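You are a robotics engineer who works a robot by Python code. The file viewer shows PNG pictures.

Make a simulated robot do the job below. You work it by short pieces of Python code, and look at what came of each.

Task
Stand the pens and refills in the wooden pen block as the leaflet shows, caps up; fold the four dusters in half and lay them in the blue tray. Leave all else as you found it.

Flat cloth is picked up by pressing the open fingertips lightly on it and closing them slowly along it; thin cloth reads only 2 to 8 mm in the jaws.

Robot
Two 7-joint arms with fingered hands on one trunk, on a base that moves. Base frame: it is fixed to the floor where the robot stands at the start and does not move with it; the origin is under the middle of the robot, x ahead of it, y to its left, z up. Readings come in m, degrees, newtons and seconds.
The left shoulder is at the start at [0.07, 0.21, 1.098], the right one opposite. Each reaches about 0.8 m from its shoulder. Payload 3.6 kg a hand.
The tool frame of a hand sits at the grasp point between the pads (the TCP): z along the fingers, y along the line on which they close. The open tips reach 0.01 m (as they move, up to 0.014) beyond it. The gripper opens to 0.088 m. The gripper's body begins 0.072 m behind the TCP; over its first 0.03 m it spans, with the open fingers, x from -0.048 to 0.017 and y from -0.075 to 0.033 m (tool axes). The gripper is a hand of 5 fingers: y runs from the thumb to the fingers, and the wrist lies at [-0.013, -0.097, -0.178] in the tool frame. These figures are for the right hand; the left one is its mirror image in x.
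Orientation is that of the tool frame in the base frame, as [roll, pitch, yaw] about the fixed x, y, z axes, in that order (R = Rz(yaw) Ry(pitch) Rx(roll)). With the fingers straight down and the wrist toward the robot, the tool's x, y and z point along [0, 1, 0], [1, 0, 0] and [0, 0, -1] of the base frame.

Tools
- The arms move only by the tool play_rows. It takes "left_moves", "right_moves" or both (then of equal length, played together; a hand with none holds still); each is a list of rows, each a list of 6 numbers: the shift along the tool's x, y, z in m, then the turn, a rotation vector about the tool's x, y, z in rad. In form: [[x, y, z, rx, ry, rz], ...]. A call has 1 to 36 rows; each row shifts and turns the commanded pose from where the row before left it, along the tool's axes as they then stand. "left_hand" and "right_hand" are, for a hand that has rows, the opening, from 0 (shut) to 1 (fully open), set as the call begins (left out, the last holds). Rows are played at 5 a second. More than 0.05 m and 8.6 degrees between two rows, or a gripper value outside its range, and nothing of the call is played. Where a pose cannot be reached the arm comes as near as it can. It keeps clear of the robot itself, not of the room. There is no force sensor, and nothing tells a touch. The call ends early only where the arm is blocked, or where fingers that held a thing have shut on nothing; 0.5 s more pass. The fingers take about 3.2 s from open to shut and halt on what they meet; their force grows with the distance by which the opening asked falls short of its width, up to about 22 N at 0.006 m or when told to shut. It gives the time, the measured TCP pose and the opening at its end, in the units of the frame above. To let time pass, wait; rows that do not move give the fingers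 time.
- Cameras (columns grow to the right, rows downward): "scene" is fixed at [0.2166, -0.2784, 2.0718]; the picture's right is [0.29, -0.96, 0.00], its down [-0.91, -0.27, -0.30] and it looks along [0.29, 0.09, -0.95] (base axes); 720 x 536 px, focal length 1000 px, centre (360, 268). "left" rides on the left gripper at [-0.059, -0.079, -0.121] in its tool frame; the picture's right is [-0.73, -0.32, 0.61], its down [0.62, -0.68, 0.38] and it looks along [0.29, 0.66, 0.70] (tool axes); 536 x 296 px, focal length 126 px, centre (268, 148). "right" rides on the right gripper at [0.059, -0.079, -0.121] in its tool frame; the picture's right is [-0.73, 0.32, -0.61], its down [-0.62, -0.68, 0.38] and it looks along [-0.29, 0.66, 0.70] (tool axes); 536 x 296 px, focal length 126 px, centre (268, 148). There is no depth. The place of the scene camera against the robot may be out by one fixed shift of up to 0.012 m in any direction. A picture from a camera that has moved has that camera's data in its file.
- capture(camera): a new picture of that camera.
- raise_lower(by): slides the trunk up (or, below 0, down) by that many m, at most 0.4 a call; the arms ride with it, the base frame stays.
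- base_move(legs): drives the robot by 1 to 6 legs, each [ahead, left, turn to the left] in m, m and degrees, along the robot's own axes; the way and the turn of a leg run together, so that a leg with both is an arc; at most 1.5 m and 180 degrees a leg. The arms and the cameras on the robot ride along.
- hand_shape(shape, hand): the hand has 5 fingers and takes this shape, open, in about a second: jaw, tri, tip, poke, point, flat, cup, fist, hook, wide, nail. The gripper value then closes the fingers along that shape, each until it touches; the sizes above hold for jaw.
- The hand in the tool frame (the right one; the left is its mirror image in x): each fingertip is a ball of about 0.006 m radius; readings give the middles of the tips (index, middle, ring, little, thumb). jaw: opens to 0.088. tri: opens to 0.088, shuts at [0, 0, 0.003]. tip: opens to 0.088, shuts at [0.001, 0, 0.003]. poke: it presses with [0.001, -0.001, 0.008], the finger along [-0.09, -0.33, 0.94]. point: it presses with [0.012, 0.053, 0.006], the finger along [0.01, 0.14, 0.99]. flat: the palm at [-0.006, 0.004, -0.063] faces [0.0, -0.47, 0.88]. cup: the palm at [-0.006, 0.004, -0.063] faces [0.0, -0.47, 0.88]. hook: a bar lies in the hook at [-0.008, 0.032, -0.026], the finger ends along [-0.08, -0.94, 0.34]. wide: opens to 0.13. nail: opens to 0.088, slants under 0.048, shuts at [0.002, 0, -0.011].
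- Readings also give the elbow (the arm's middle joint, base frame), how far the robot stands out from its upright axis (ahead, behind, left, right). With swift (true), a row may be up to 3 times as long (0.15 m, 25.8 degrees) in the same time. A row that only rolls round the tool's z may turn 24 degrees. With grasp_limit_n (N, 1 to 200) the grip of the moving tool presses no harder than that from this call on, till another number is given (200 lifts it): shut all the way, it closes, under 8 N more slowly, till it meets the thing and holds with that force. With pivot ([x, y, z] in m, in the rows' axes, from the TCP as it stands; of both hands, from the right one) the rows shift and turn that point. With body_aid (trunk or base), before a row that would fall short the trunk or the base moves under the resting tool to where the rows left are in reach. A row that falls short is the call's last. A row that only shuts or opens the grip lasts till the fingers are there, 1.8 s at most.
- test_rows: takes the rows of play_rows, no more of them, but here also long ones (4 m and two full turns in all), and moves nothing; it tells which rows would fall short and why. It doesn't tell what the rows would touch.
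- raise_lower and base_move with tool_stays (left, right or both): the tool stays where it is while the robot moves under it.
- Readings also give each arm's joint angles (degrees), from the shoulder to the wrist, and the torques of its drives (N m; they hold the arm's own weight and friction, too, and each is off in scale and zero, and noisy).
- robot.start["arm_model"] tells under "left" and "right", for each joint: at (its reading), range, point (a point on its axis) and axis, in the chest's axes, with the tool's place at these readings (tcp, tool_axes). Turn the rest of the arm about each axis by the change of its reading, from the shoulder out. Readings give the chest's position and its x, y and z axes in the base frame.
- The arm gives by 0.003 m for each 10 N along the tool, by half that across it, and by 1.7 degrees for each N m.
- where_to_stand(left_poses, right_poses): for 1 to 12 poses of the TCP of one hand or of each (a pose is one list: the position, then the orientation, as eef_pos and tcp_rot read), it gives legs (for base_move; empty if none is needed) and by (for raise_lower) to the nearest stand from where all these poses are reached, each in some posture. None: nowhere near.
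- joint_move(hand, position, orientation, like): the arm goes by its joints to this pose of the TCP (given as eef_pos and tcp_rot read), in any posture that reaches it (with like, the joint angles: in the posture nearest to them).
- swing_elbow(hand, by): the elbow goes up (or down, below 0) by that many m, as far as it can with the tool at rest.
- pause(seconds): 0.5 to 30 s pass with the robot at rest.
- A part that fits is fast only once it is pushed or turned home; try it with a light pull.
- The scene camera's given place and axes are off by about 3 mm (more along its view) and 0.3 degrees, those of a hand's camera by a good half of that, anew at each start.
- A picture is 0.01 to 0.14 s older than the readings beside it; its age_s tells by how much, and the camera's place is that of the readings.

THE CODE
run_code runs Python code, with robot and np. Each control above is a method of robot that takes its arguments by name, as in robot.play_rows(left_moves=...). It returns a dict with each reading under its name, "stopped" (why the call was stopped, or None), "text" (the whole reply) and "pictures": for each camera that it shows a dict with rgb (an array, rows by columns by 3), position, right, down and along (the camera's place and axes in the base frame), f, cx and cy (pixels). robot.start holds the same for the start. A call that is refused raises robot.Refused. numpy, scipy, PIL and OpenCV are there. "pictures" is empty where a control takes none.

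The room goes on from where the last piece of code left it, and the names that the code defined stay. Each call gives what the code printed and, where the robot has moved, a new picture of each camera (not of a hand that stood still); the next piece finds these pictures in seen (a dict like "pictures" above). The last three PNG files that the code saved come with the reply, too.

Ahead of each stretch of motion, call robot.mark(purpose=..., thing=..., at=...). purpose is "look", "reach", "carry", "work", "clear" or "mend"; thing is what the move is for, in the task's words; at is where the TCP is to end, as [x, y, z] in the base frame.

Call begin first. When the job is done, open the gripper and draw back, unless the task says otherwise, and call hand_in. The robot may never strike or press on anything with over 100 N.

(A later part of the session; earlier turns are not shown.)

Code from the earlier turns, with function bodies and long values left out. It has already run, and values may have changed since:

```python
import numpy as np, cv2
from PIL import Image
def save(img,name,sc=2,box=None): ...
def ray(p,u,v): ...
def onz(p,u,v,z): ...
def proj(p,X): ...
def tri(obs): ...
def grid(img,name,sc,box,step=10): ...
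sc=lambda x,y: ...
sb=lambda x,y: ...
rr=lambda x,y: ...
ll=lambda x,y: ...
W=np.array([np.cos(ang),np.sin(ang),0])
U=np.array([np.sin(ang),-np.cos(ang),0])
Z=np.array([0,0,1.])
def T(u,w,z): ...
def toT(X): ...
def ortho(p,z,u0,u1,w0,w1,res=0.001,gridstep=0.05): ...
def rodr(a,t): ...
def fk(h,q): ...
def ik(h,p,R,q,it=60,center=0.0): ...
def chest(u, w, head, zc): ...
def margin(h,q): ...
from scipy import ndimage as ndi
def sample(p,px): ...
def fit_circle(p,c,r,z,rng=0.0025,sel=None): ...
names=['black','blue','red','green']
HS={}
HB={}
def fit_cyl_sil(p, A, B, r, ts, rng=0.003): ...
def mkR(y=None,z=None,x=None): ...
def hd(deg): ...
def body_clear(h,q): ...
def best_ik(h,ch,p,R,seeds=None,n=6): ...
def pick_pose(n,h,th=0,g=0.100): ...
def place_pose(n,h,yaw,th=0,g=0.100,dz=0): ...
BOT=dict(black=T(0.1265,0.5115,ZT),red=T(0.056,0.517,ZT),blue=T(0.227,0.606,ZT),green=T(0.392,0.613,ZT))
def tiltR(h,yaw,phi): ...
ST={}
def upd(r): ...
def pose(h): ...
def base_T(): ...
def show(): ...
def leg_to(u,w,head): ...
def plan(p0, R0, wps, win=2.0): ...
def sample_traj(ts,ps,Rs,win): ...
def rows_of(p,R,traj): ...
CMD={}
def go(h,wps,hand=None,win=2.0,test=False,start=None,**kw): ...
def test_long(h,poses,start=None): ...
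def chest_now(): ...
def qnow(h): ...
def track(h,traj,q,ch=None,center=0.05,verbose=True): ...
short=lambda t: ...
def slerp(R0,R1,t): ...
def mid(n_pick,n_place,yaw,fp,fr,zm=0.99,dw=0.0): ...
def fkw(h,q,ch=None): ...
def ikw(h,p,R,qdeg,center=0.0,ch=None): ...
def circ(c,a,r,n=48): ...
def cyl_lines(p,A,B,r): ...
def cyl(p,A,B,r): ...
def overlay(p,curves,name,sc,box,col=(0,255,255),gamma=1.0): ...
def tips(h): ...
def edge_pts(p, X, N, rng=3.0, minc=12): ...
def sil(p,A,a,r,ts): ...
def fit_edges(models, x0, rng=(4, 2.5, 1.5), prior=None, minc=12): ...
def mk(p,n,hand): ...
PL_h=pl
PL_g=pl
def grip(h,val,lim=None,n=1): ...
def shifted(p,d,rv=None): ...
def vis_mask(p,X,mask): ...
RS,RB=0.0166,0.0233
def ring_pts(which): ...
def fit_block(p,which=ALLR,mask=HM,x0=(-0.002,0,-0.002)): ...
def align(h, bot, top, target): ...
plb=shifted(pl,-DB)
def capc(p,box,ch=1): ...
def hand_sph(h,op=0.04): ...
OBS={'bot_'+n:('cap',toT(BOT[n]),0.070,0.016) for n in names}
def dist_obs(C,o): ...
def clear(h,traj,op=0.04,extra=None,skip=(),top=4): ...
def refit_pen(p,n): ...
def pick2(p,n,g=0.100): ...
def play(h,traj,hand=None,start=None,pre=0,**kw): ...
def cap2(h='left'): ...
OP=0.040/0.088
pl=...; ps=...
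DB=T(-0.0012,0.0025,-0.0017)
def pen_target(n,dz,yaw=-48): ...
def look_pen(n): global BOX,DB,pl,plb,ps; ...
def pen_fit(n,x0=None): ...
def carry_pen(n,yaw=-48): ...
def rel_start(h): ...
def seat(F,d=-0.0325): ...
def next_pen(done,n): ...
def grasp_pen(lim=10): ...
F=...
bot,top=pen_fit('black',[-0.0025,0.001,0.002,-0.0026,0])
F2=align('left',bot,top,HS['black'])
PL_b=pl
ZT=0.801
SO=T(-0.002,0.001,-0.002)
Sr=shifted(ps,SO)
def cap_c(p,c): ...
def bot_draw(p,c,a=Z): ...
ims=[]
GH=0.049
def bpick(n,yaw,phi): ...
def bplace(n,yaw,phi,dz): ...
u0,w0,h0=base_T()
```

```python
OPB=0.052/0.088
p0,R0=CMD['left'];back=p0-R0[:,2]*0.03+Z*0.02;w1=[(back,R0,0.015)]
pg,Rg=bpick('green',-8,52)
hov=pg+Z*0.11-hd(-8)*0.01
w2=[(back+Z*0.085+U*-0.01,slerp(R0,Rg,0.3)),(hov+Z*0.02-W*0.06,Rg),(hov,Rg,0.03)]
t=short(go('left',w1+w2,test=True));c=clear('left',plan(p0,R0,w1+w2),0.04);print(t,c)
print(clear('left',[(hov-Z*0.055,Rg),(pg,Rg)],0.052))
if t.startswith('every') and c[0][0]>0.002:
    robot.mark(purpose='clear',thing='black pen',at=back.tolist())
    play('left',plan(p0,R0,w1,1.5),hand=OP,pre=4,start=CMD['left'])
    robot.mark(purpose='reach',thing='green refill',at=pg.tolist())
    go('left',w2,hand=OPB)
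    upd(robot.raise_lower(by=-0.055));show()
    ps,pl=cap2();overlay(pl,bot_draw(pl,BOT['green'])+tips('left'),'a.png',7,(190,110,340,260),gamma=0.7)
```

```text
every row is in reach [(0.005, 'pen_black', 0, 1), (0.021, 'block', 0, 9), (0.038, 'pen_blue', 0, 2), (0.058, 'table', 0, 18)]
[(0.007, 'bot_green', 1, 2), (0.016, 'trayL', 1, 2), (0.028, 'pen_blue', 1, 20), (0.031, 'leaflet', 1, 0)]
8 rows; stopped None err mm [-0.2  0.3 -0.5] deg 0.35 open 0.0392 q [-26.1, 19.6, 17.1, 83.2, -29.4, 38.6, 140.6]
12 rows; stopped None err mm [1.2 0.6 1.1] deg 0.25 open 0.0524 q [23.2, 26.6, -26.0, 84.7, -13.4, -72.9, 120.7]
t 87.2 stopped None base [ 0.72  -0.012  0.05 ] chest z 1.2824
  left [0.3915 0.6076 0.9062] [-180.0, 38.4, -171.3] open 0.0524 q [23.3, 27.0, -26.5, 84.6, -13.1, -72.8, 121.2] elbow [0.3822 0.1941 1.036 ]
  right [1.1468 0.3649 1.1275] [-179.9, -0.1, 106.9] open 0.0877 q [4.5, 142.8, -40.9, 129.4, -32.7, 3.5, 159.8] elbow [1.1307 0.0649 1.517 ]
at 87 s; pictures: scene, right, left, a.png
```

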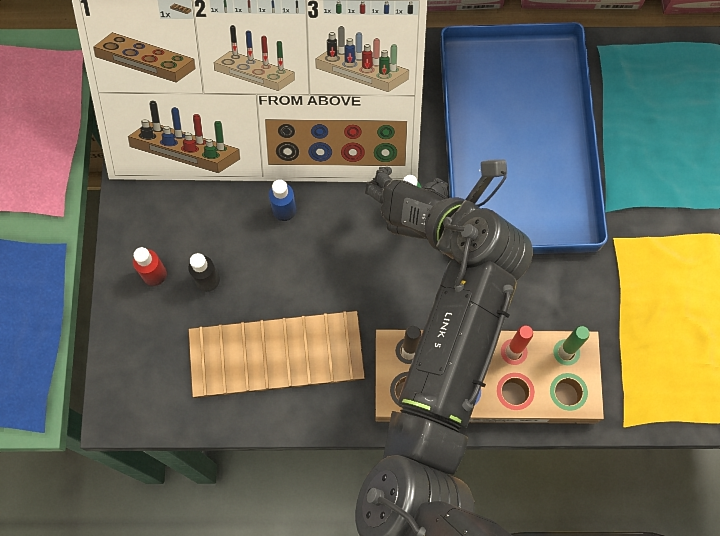

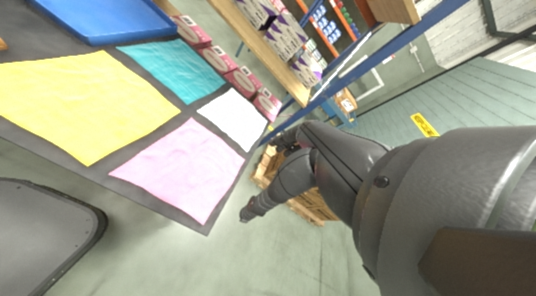

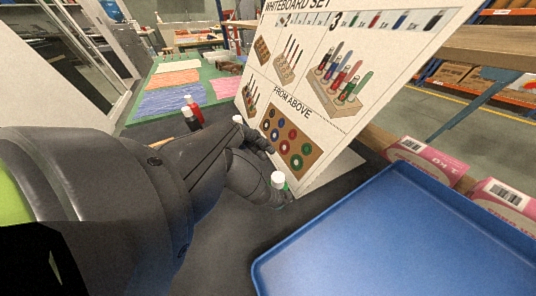

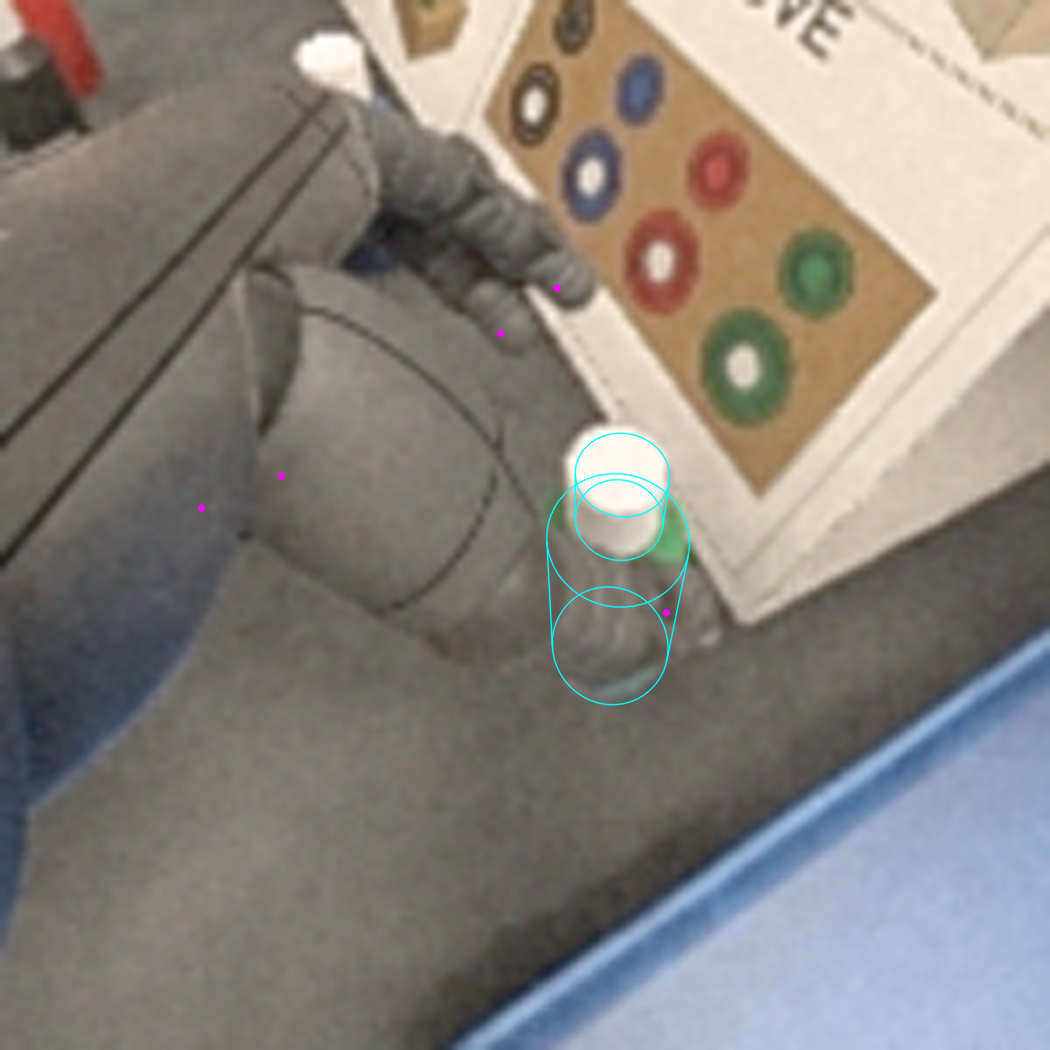

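```python
def arm_clear(h,traj,q=None,keys=None,rad=0.042):
    q=qnow(h) if q is None else q;cp,cR=chest_now();best=(9,None,None)
    for i,(p,R) in enumerate(traj):
        q,e=ik(h,cR.T@(p-cp),cR.T@R,q,it=25);x,Rx,P=fkw(h,q)
        C=toT(np.array([P[3]*(1-t)+P[4]*t for t in(0,.5)]+[P[4]*(1-t)+P[5]*t for t in np.linspace(0,1,9)]))
        for k,o in OBS.items():
            d=(dist_obs(C.copy(),o)-rad).min()
            if d<best[0]:best=(round(float(d),3),k,i)
    return best,np.round(np.degrees(q)),toT(P[3]),toT(P[5])
for yaw in(-8,-20,5):
  for phi in(52,58,64):
    g=bpick('green',yaw,phi);tr=plan(*pose('left'),[(*g,0.02)])
    pl_=bplace('green',-45,phi,0.0);pl2=bplace('green',-45,phi,-0.03)
    print(yaw,phi,arm_clear('left',tr),short(test_long('left',[g,(g[0]+Z*0.17,g[1]),(pl_[0]+Z*0.13,pl_[1]),pl_,pl2]))[:120])
```

```text
-8 52 ((0.005, 'pen_blue', 4), array([ 25.,  23., -29.,  71., -18., -63., 126.]), array([0.4026, 0.2052, 1.0324]), array([0.4718, 0.4852, 0.9824])) left hand would fall short: row 3, 4, 5 (row 3: joint 6, 7 at its end (1 is at the shoulder); short by 0.165 m and 18.0 
-8 58 ((0.017, 'pen_blue', 4), array([ 28.,  22., -29.,  69., -14., -68., 120.]), array([0.4061, 0.2183, 1.0389]), array([0.4738, 0.4995, 0.9942])) left hand would fall short: row 3, 4, 5 (row 3: joint 6, 7 at its end (1 is at the shoulder); short by 0.141 m and 16.0 
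-8 64 ((0.027, 'pen_blue', 4), array([ 31.,  21., -30.,  66., -11., -72., 115.]), array([0.4114, 0.2326, 1.0466]), array([0.476 , 0.515 , 1.0044])) left hand would fall short: row 3, 4, 5 (row 3: joint 6, 7 at its end (1 is at the shoulder); short by 0.107 m and 12.0 
-20 52 ((0.012, 'pen_blue', 4), array([ 23.,  28., -30.,  74., -10., -54., 118.]), array([0.3763, 0.1919, 1.0376]), array([0.4427, 0.4716, 0.9824])) left hand would fall short: row 3, 4, 5 (row 3: joint 6, 7 at its end (1 is at the shoulder); short by 0.113 m and 8.0 d
-20 58 ((0.022, 'pen_blue', 4), array([ 26.,  28., -31.,  72.,  -7., -59., 112.]), array([0.3803, 0.2045, 1.0427]), array([0.4476, 0.4852, 0.9942])) left hand would fall short: row 3, 4, 5 (row 3: joint 6, 7 at its end (1 is at the shoulder); short by 0.102 m and 7.0 d
-20 64 ((0.032, 'pen_blue', 4), array([ 29.,  26., -32.,  70.,  -4., -64., 106.]), array([0.3862, 0.2183, 1.0484]), array([0.453 , 0.4999, 1.0043])) left hand would fall short: row 3, 4, 5 (row 3: joint 6, 7 at its end (1 is at the shoulder); short by 0.083 m and 6.0 d
5 52 ((0.009, 'pen_blue', 4), array([ 29.,  17., -28.,  64., -24., -73., 135.]), array([0.4328, 0.2263, 1.0345]), array([0.4994, 0.5065, 0.9824])) left hand would fall short: row 3, 4 (row 3: the arm would meet the robot's body; short by 0.265 m and 41.0 degrees; ano
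5 58 ((0.02, 'pen_blue', 4), array([ 32.,  16., -28.,  61., -20., -76., 129.]), array([0.4356, 0.2391, 1.0428]), array([0.4981, 0.5209, 0.9941])) left hand would fall short: row 3, 4, 5 (row 3: joint 6, 7 at its end (1 is at the shoulder); short by 0.246 m and 38.0 
5 64 ((0.031, 'pen_blue', 4), array([ 35.,  16., -28.,  58., -16., -79., 124.]), array([0.44  , 0.2535, 1.0528]), array([0.4968, 0.5365, 1.0043])) left hand would fall short: row 3, 4, 5 (row 3: joint 6, 7 at its end (1 is at the shoulder); short by 0.165 m and 24.0
at 87 s; pictures: scene
```

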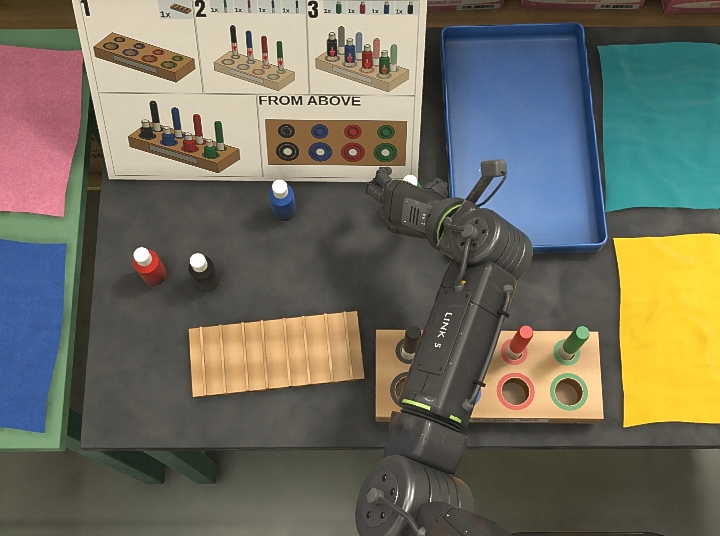

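```python
def bot_extra(phi):
    R=tiltR('left',0,phi);up=R.T@Z
    return [[*(up*s),0.0155] for s in(-GH+0.0155,-0.015,0.0)]+[[*(up*0.027),0.0095]]
def bot_route(n,g,phi,yawp=-48,dz=0.008):
    pp,Rp=bplace(n,yawp,phi,dz);p0,R0=g;zc=0.915
    wps=[(p0+Z*0.03,R0,0.015)]
    if n=='green': wps+=[(T(0.31,0.47,zc+0.005),tiltR('left',-42,phi)),(T(0.325,0.345,zc),Rp)]
    elif n=='blue': wps+=[(T(0.33,0.35,zc),Rp)]
    else: wps+=[(T(0.33,0.355,zc),Rp)]
    q=toT(pp)
    if q[0]>0.43: wps+=[(T(q[0]-0.035,0.343,zc-0.002),Rp)]
    wps+=[(pp+Z*0.006,Rp,0.025),(pp,Rp,0.01)]
    return wps
for yaw,phi in((-20,58),(-25,55)):
  for yawp in(-55,-48,-40):
    g=bpick('green',yaw,phi);wps=bot_route('green',g,phi,yawp);tr=plan(*g,wps)
    print(yaw,phi,yawp,len(tr),short(test_long('left',[g]+[w_[:2] for w_ in wps]+[bplace('green',yawp,phi,-0.03)]))[:140])
    print('    ',clear('left',tr,0.031,extra=bot_extra(phi),skip=('bot_green','table'),top=3),arm_clear('left',[g]+tr))
```

```text
-20 58 -55 18 every row is in reach
     [(0.008, 'block', 17, 22), (0.011, 'pen_green', 17, 0), (0.017, 'pen_red', 14, 3)] ((0.022, 'pen_blue', 0), array([-14.,  37., -37., 134., -18., -68., 101.]), array([0.3378, 0.0217, 1.0289]), array([0.5566, 0.2156, 1.0429]))
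-20 58 -48 18 every row is in reach
     [(0.008, 'block', 17, 22), (0.013, 'pen_green', 17, 0), (0.018, 'leaflet', 0, 22)] ((0.022, 'pen_blue', 0), array([-14.,  33., -38., 133., -24., -74., 105.]), array([0.3565, 0.0185, 1.0177]), array([0.5738, 0.213 , 1.0429]))
-20 58 -40 18 every row is in reach
     [(0.008, 'block', 17, 22), (0.015, 'pen_green', 17, 0), (0.018, 'leaflet', 0, 22)] ((0.022, 'pen_blue', 0), array([-16.,  26., -37., 132., -30., -79., 106.]), array([0.3908, 0.0054, 1.003 ]), array([0.5937, 0.2125, 1.0429]))
-25 55 -55 18 every row is in reach
     [(0.008, 'block', 17, 22), (0.011, 'pen_green', 17, 0), (0.018, 'leaflet', 0, 22)] ((0.015, 'pen_black', 0), array([-15.,  38., -36., 133., -19., -64., 104.]), array([0.3333, 0.0152, 1.0331]), array([0.5505, 0.2114, 1.0372]))
-25 55 -48 18 every row is in reach
     [(0.008, 'block', 17, 22), (0.013, 'pen_green', 17, 0), (0.018, 'leaflet', 0, 22)] ((0.015, 'pen_black', 0), array([-16.,  34., -37., 133., -25., -70., 107.]), array([0.3533, 0.0101, 1.0211]), array([0.5683, 0.208 , 1.0372]))
-25 55 -40 18 every row is in reach
     [(0.008, 'block', 17, 22), (0.015, 'pen_green', 17, 0), (0.018, 'leaflet', 0, 22)] ((0.015, 'pen_black', 0), array([-15.,  29., -39., 132., -31., -77., 112.]), array([0.3747, 0.0093, 1.0096]), array([0.589 , 0.2069, 1.0372]))
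at 87 s; pictures: scene
```

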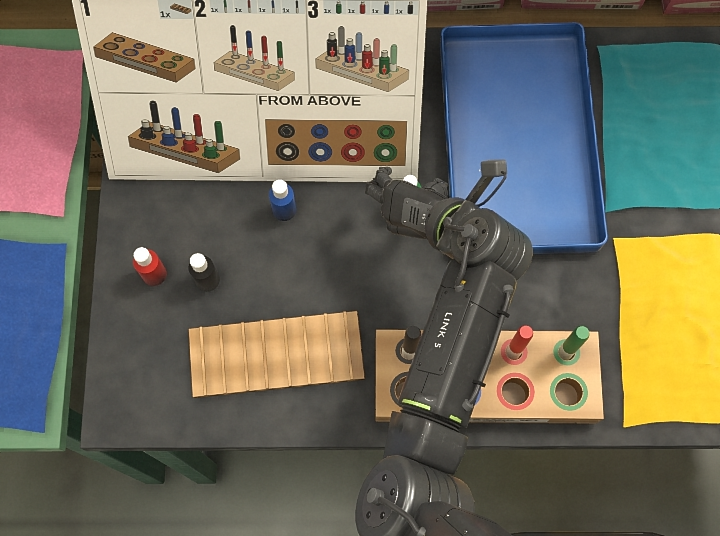

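```python
PHI=57
BOT['green']=BOT['green']+T(-0.001,0,0)
g=bpick('green',-20,PHI)
robot.mark(purpose='reach',thing='green refill',at=g[0].tolist())
r=go('left',[(g[0]+Z*0.03,g[1],0.02,6),(*g,0.015)],win=1.5);show()
ps,pl=cap2();overlay(pl,bot_draw(pl,BOT['green'])+tips('left'),'a.png',7,(190,110,340,260),gamma=0.7);None
```

```text
6 rows; stopped None err mm [ 0.  -0.5 -0.7] deg 0.13 open 0.0524 q [24.7, 27.5, -29.2, 73.1, -7.2, -58.2, 111.6]
t 88.8 stopped None base [ 0.72  -0.012  0.05 ] chest z 1.2825
  left [0.3915 0.6164 0.8493] [-179.9, 32.9, 176.8] open 0.0524 q [24.7, 27.5, -29.2, 73.1, -7.2, -58.2, 111.6] elbow [0.3807 0.1998 1.04  ]
  right [1.1474 0.3654 1.1274] [-179.9, -0.1, 106.8] open 0.0877 q [4.5, 142.7, -40.8, 129.3, -32.8, 3.6, 159.9] elbow [1.1316 0.0646 1.516 ]
at 89 s; pictures: scene, left, a.png
```

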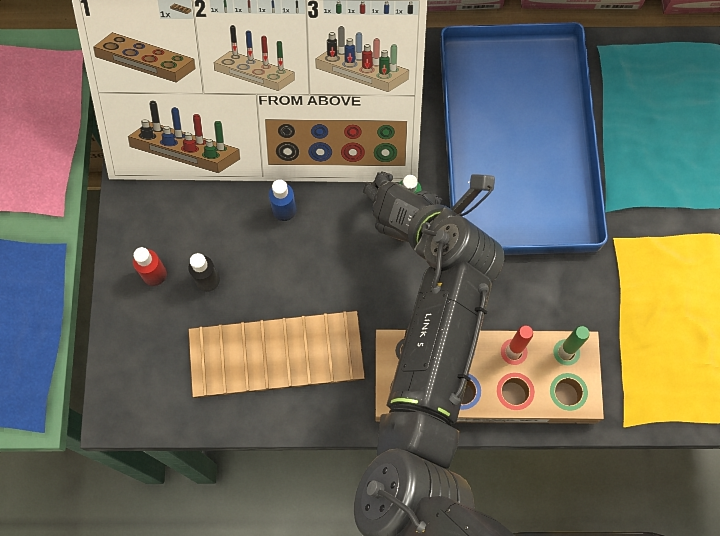

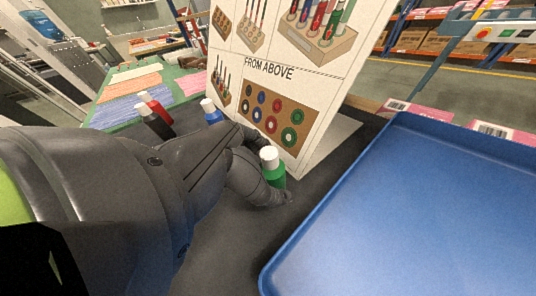

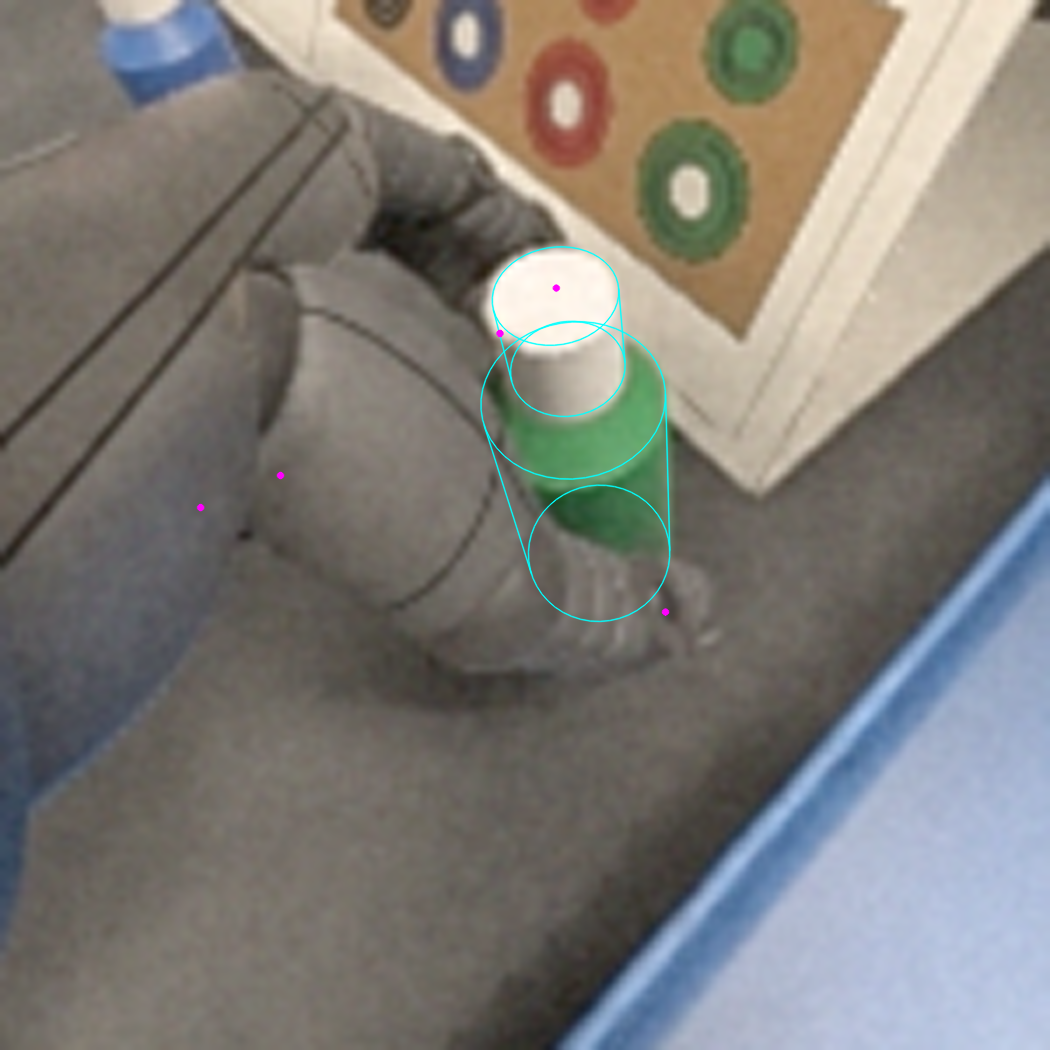

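```python
grip('left',0,9)
ps,pl=cap2();overlay(pl,bot_draw(pl,BOT['green'])+tips('left'),'a.png',9,(220,120,320,220),gamma=0.7);None
```

```text
grip None 90.9 0.0245 [[-0.0068, 0.0153, 0.0026], [0.0083, 0.0182, 0.0026], [0.0213, -0.0058, -0.0515], [0.0301, -0.0061, -0.055], [0.0, -0.0208, 0.0025]]
at 91 s; pictures: scene, left, a.png
```

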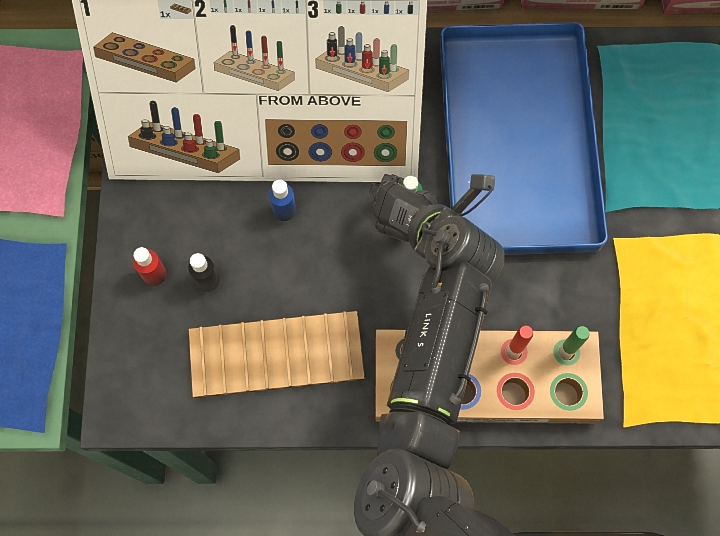

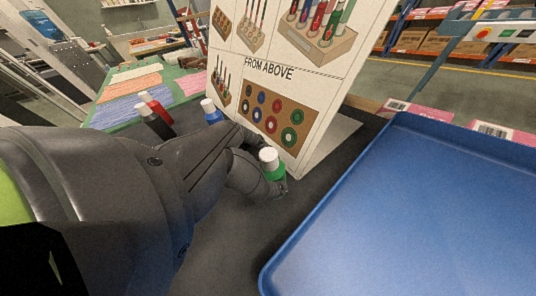

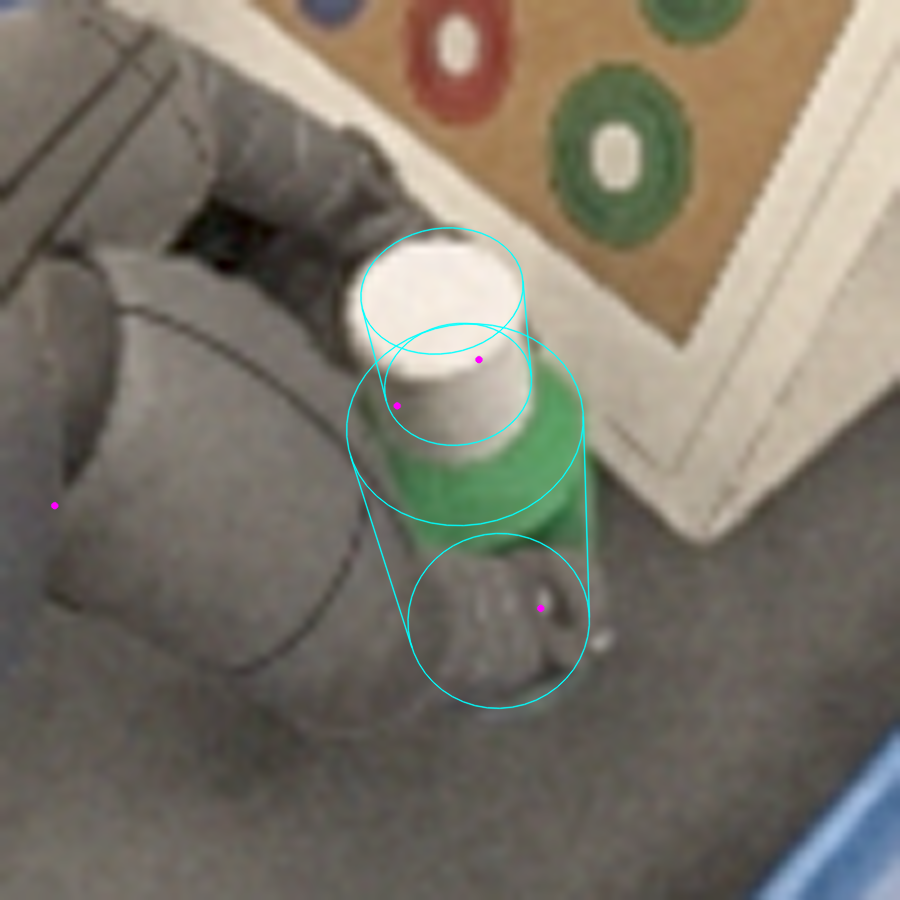

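```python
def bot_route(n,g,phi,yawp=-50,dz=0.009):
    pp,Rp=bplace(n,yawp,phi,dz);p0,R0=g;zc=0.917
    wps=[(p0+Z*0.035,R0,0.015)]
    if n=='green': wps+=[(T(0.305,0.47,zc+0.005),tiltR('left',-42,phi)),(T(0.32,0.335,zc),Rp)]
    else: wps+=[(T(0.31,0.345,zc),Rp)]
    q=toT(pp)
    if q[0]>0.43: wps+=[(T(q[0]-0.03,0.338,zc-0.002),Rp)]
    wps+=[(pp+Z*0.008,Rp,0.025),(pp,Rp,0.01)]
    return wps
def carry_bot(n,yawp=-50):
    wps=bot_route(n,pose('left'),PHI,yawp);tr=plan(*pose('left'),wps)
    t=short(go('left',wps,test=True));c=clear('left',tr,0.03,extra=bot_extra(PHI),skip=('bot_'+n,'table'),top=3);a=arm_clear('left',tr)[0];print(t[:100],c,a)
    if not(t.startswith('every') and c[0][0]>0.005 and a[0]>0.008): return False
    robot.mark(purpose='carry',thing=n+' refill',at=bplace(n,yawp,PHI,-0.03)[0].tolist())
    go('left',wps);OBS.pop('bot_'+n,None);return True
ok=carry_bot('green');print(ok,ST['left_fingertips'])
if ok:
    ps,pl=cap2();p1,R1=pose('left');c=p1-Z*GH
    rc=[circ(HS[n]+DB,Z,RS) for n in names]+[circ(HB[n]+DB,Z,RB) for n in names]
    overlay(pl,bot_draw(pl,c)+rc,'a.png',7,(190,90,400,270))
    overlay(ps,bot_draw(ps,c-DB),'b.png',10,(520,330,630,440))
```

```text
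every row is in reach [(0.009, 'block', 18, 22), (0.013, 'pen_green', 18, 0), (0.018, 'leaflet', 0, 22)] (0.023, 'pen_blue', 0)
19 rows; stopped None err mm [0.3 0.2 0.1] deg 0.26 open 0.0249 q [-21.0, 26.1, -28.8, 133.6, -22.3, -67.2, 93.8]
True [[-0.0068, 0.0153, 0.0026], [0.0083, 0.0182, 0.0026], [0.021, -0.0036, -0.055], [0.0313, -0.0035, -0.0586], [-0.0005, -0.0215, 0.0018]]
at 95 s; pictures: scene, left, a.png, b.png
```

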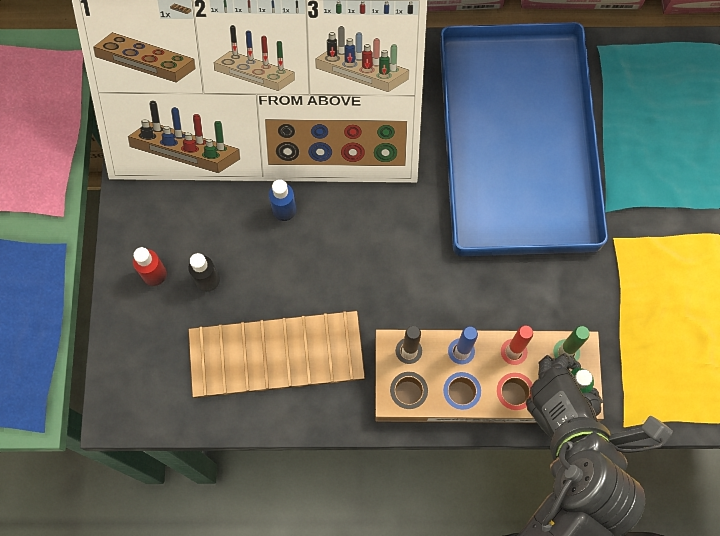

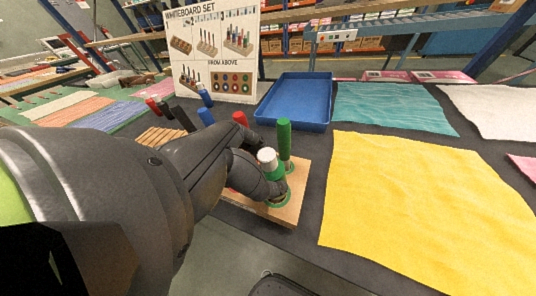

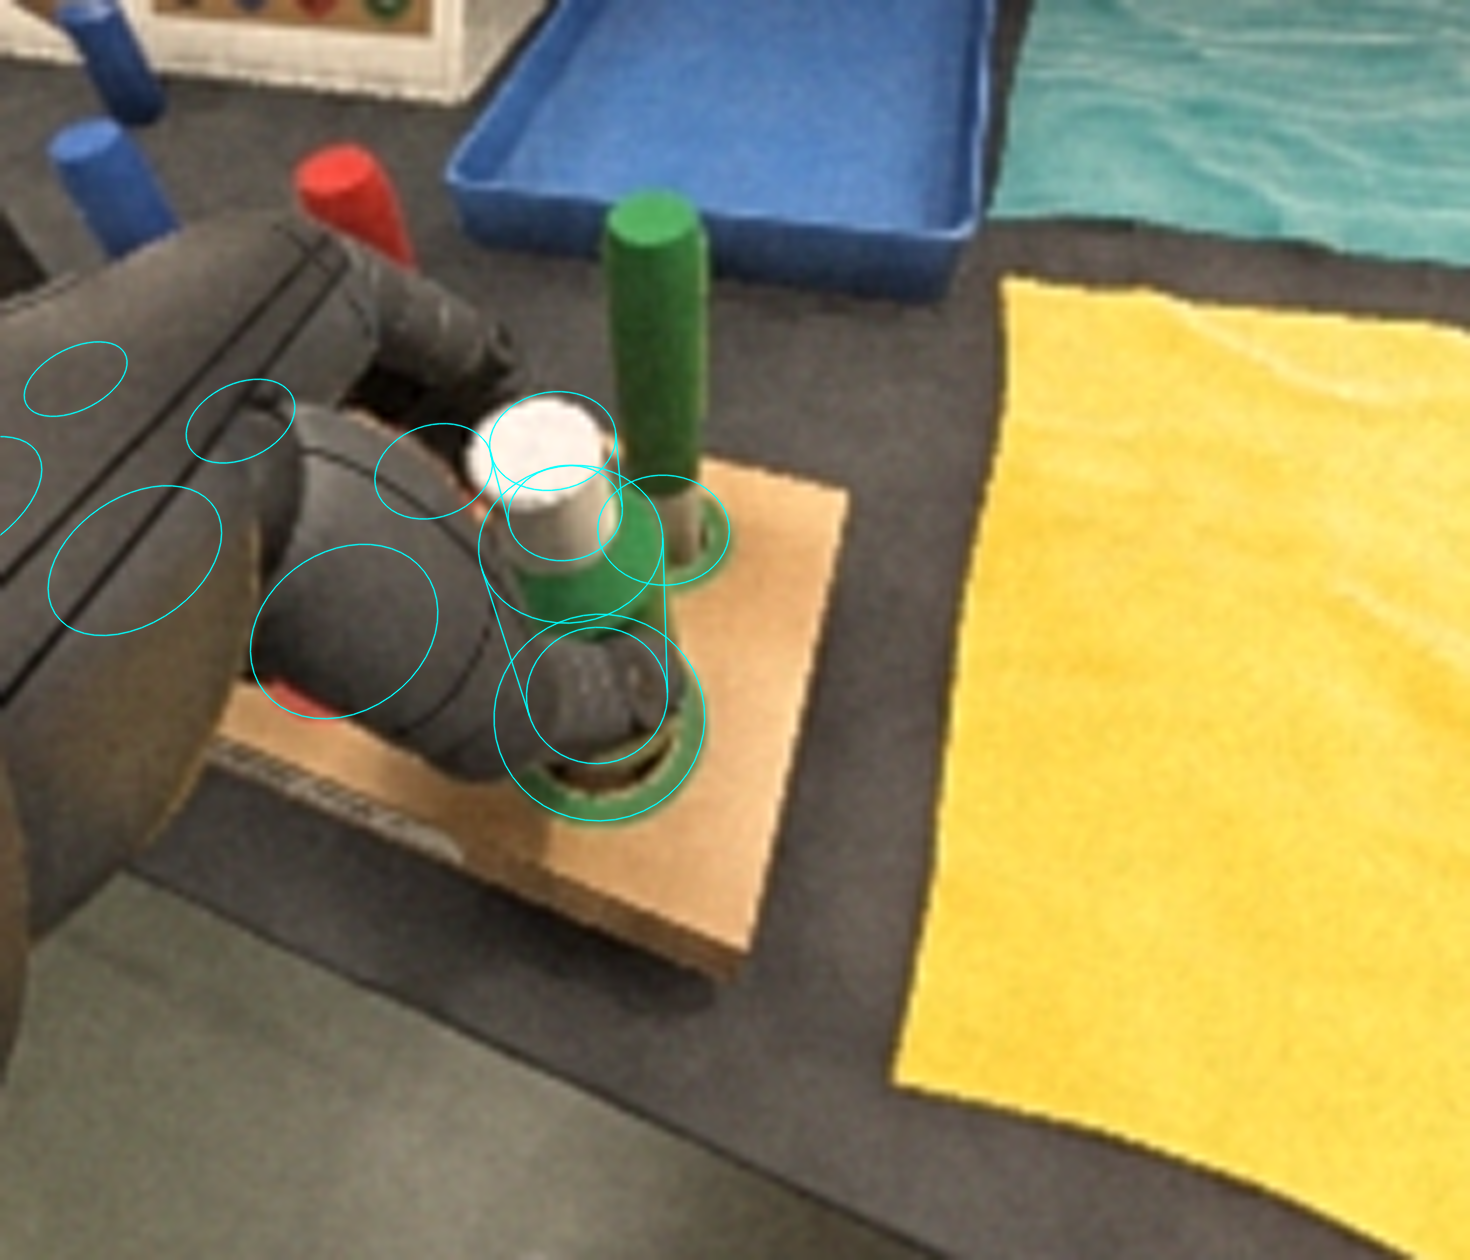

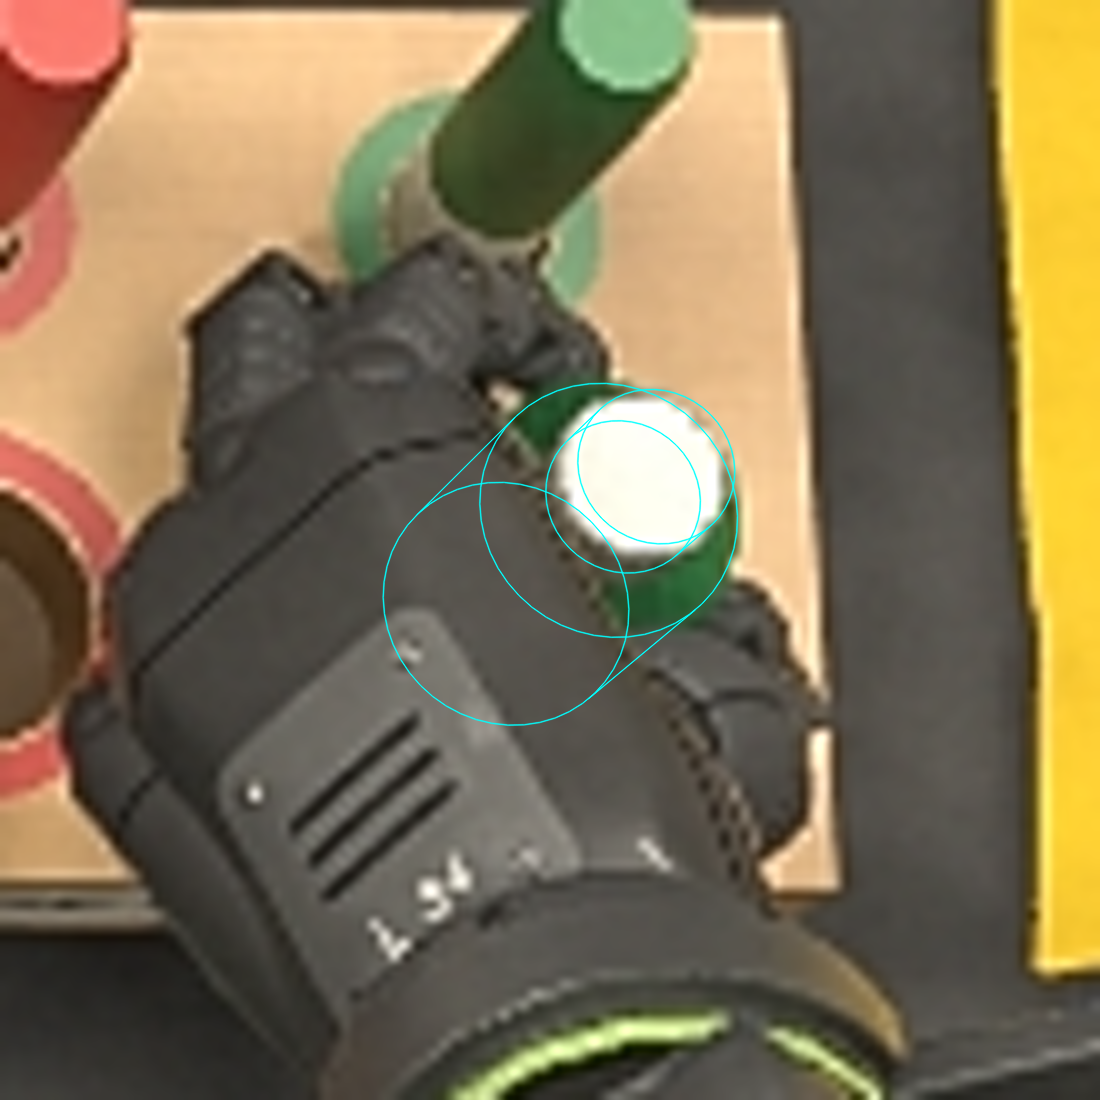

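```python
def arc(p,C,a,r,a0,a1,n):
    v=p['position']-C;v=v-a*(v@a);v/=np.linalg.norm(v);nn=np.cross(a,v);th=np.radians(np.linspace(a0,a1,n));e=np.cos(th)[:,None]*v+np.sin(th)[:,None]*nn
    return C+e*r,e
def cat(*parts): return np.vstack([p[0] for p in parts]),np.vstack([p[1] for p in parts])
def m_black(p):
    def f(x):
        c=BOT['black']+T(x[0],x[1],0);zt,zc,zs,rc,rb=x[2:7]
        return cat(arc(p,c+Z*zt,Z,rc,0,345,24),arc(p,c+Z*zc,Z,rc,-70,70,9),arc(p,c+Z*zs,Z,rb,-60,60,9),arc(p,c,Z,rb,-70,70,9),sil(p,c,Z,rb,[np.linspace(.005,.05,8)]*2),sil(p,c,Z,rc,[np.linspace(.069,.081,4)]*2))
    return f
x,sd,md,k=fit_edges([(PL_g,m_black(PL_g),1),(PL_h,m_black(PL_h),1)],[0.001,0.0005,0.085,0.066,0.057,0.0095,0.0155],rng=(2.5,2,1.5),minc=6);print(x,sd,md,k)
BD=x[2:7].copy();c=BOT['black']+T(x[0],x[1],0)
def bot_draw(p,c,a=Z): return cyl(p,c,c+a*BD[2],BD[4])+cyl(p,c+a*BD[1],c+a*BD[0],BD[3])
overlay(PL_g,bot_draw(PL_g,c),'a.png',9,(250,40,350,135),gamma=0.7)
save(pl['rgb'],'b.png',16,(245,135,305,215))
```

```text
[-0.0002 -0.0008  0.0844  0.0661  0.0564  0.0097  0.0153] [0.0002 0.     0.0002 0.0002 0.0002 0.0001 0.0001] 0.14216005063740436 [72, 73]
at 95 s; pictures: a.png, b.png
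```

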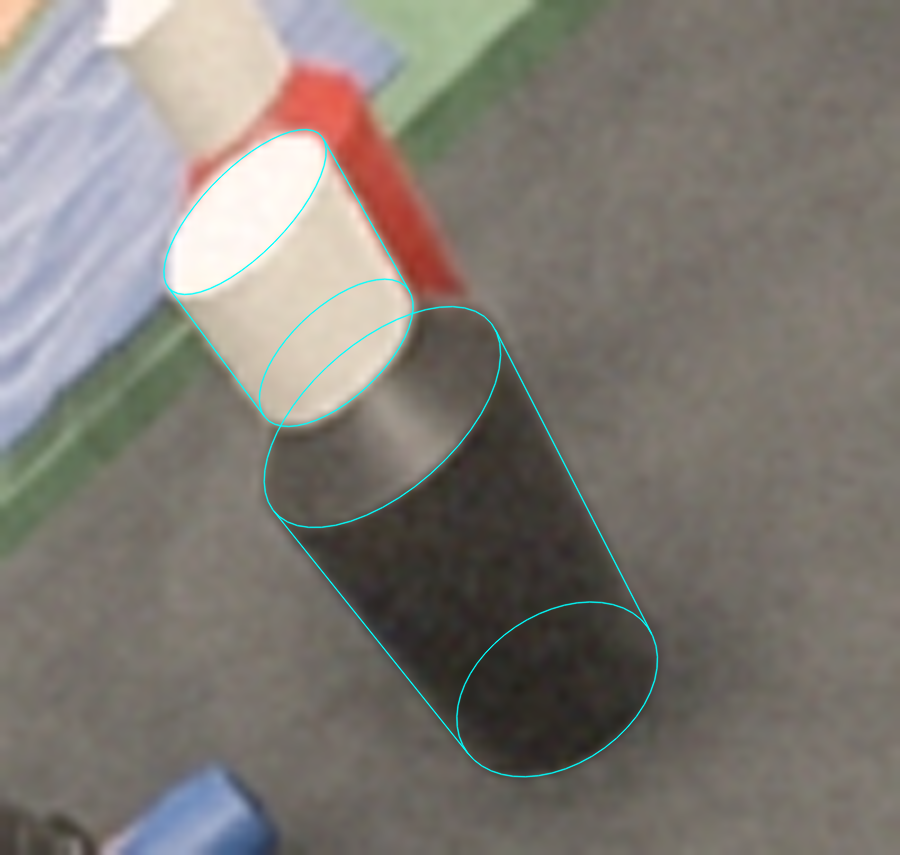

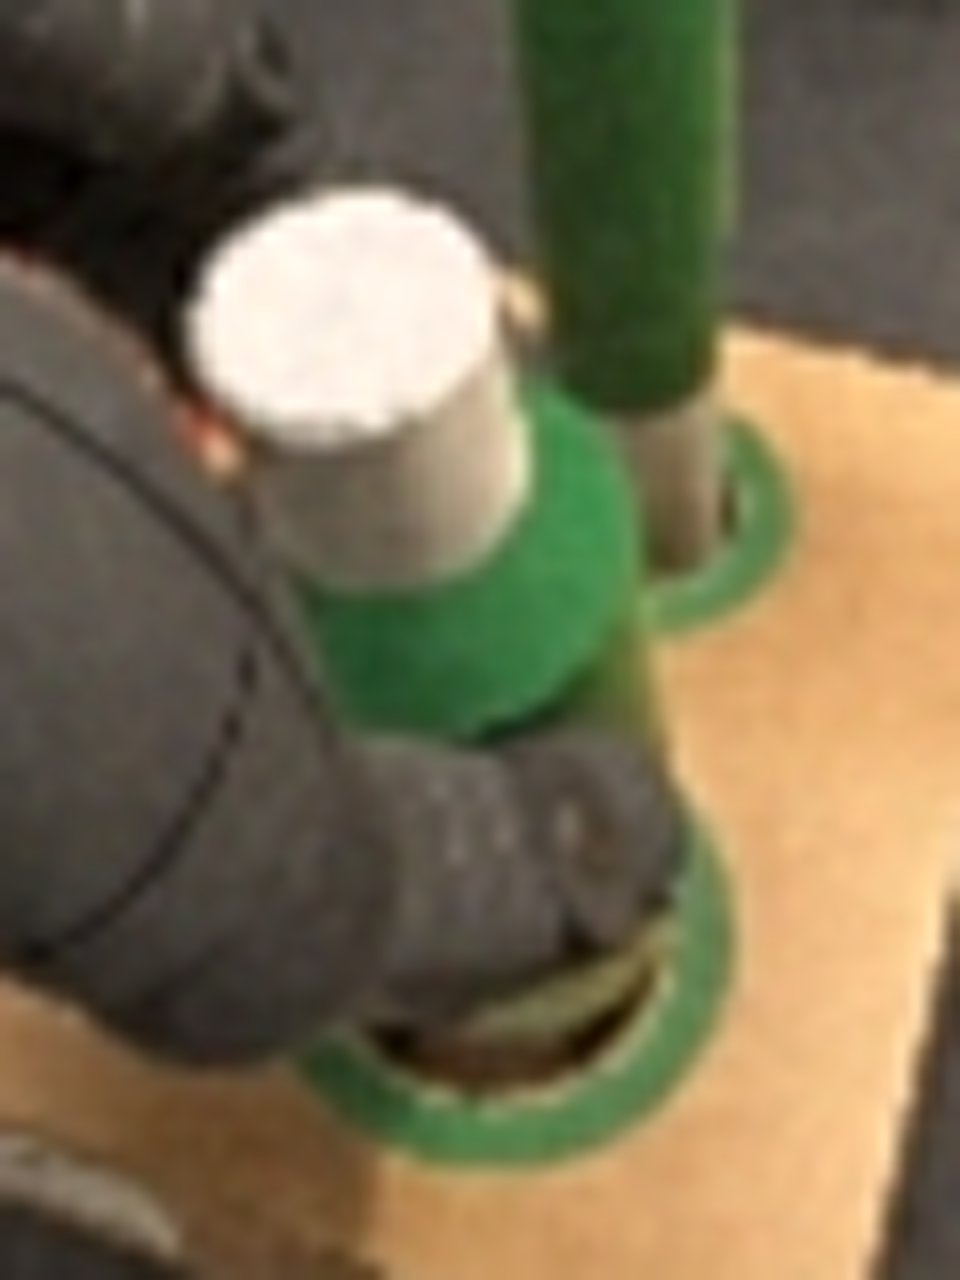

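```python
HM2=np.zeros((296,536),np.uint8)
cv2.fillPoly(HM2,[np.array([(0,122),(95,124),(155,142),(226,117),(245,120),(266,138),(280,148),(287,165),(289,178),(291,190),(284,199),(264,204),(245,200),(228,192),(222,208),(197,230),(175,296),(0,296)])],1)
def block_edges(p,n):
    # ring of the target hole plus the block's visible top edges
    X,N=ring_pts([(n,'b')]+[(m,'s') for m in names if m==n])
    return X,N
def look_bot(n,x0=(0,0,0,0,0),foot=(-5,60)):
    global ps,pl,plb,DB
    ps,pl=cap2()
    X,N=arc(pl,HB[n],Z,RB,-35,95,24)
    if proj(pl,X[-1])[0]<proj(pl,X[0])[0]: X,N=arc(pl,HB[n],Z,RB,-95,35,24)
    X2,N2=arc(pl,HS[n],Z,RS,20,110,10)
    if proj(pl,X2[4])[0]<proj(pl,HS[n])[0]: X2,N2=arc(pl,HS[n],Z,RS,-110,-20,10)
    X,N=cat((X,N),(X2,N2));d0=toT(DB0)
    x,sd,md,k=fit_edges([(pl,lambda x:(X+T(*x),N),1)],d0,rng=(2,1.5,1.2),prior=lambda x:np.array([(x[2]-d0[2])/0.001]));print('block',x,sd,md,k)
    DB=T(*x);plb=shifted(pl,-DB)
    p1,R1=pose('left');a0=R1@(tiltR('left',0,PHI).T@Z);A0=p1-a0*GH-DB
    def ax(x):
        A=A0+T(x[0],x[1],x[4]);a=a0+T(x[2],x[3],0)/0.1;return A,a/np.linalg.norm(a)
    sg=1 if proj(plb,arc(plb,A0,a0,0.015,80,80,1)[0][0])[0]>proj(plb,A0)[0] else -1
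    def fh(x):
        A,a=ax(x);ts=np.linspace(0.028,0.052,6);tc=np.linspace(.069,.081,4)
        return cat(arc(plb,A+a*BD[0],a,BD[3],0,345,24),arc(plb,A+a*BD[1],a,BD[3],-sg*30,sg*80,10),arc(plb,A+a*BD[2],a,BD[4],sg*25,sg*130,10),
                   sil(plb,A,a,BD[4],(ts,[]) if sg<0 else ([],ts)),sil(plb,A,a,BD[3],(tc,[]) if sg<0 else ([],tc)),arc(plb,A,a,BD[4],sg*foot[0],sg*foot[1],12))
    def fs(x):
        A,a=ax(x);return arc(ps,A+a*BD[0],a,BD[3]+0.0002,60,300,20)
    x,sd,md,k=fit_edges([(plb,fh,1),(ps,fs,0.7)],x0,rng=(3,2.5,2,1.5),prior=lambda x:np.array([x[4]/0.001]),minc=8);print('fit',x,sd,md,k)
    A,a=ax(x);c=proj(ps,HB[n]).astype(int)
    i1=overlay(plb,bot_draw(plb,A,a)+[circ(HB[n],Z,RB)],None,12,(240,135,310,215));i2=overlay(ps,bot_draw(ps,A,a),None,12,(c[0]-35,c[1]-45,c[0]+45,c[1]+35))
    Image.fromarray(np.hstack([i1,i2])).save('a.png');return A,A+a*BD[0]
DB0=T(-0.001,0.003,-0.0012)
bot,top=look_bot('green',[0.002,-0.001,-0.004,0,0]);F=align('left',bot,top,HB['green'])
```

```text
block [-0.0004  0.0019 -0.0014] [0.0001 0.0002 0.0004] 0.06828398725941306 [34]
fit [ 0.0041 -0.0041 -0.0068  0.0015  0.002 ] [0.0003 0.0005 0.0004 0.0006 0.0003] 0.26316477836972196 [62, 20]
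lean 4.0 foot off mm [ 3.4 -3.2 11.7] foot in tool [ 0.0252 -0.0058  0.0397] top in tool [-0.0176 -0.0011 -0.0328]
at 95 s; pictures: a.png
```

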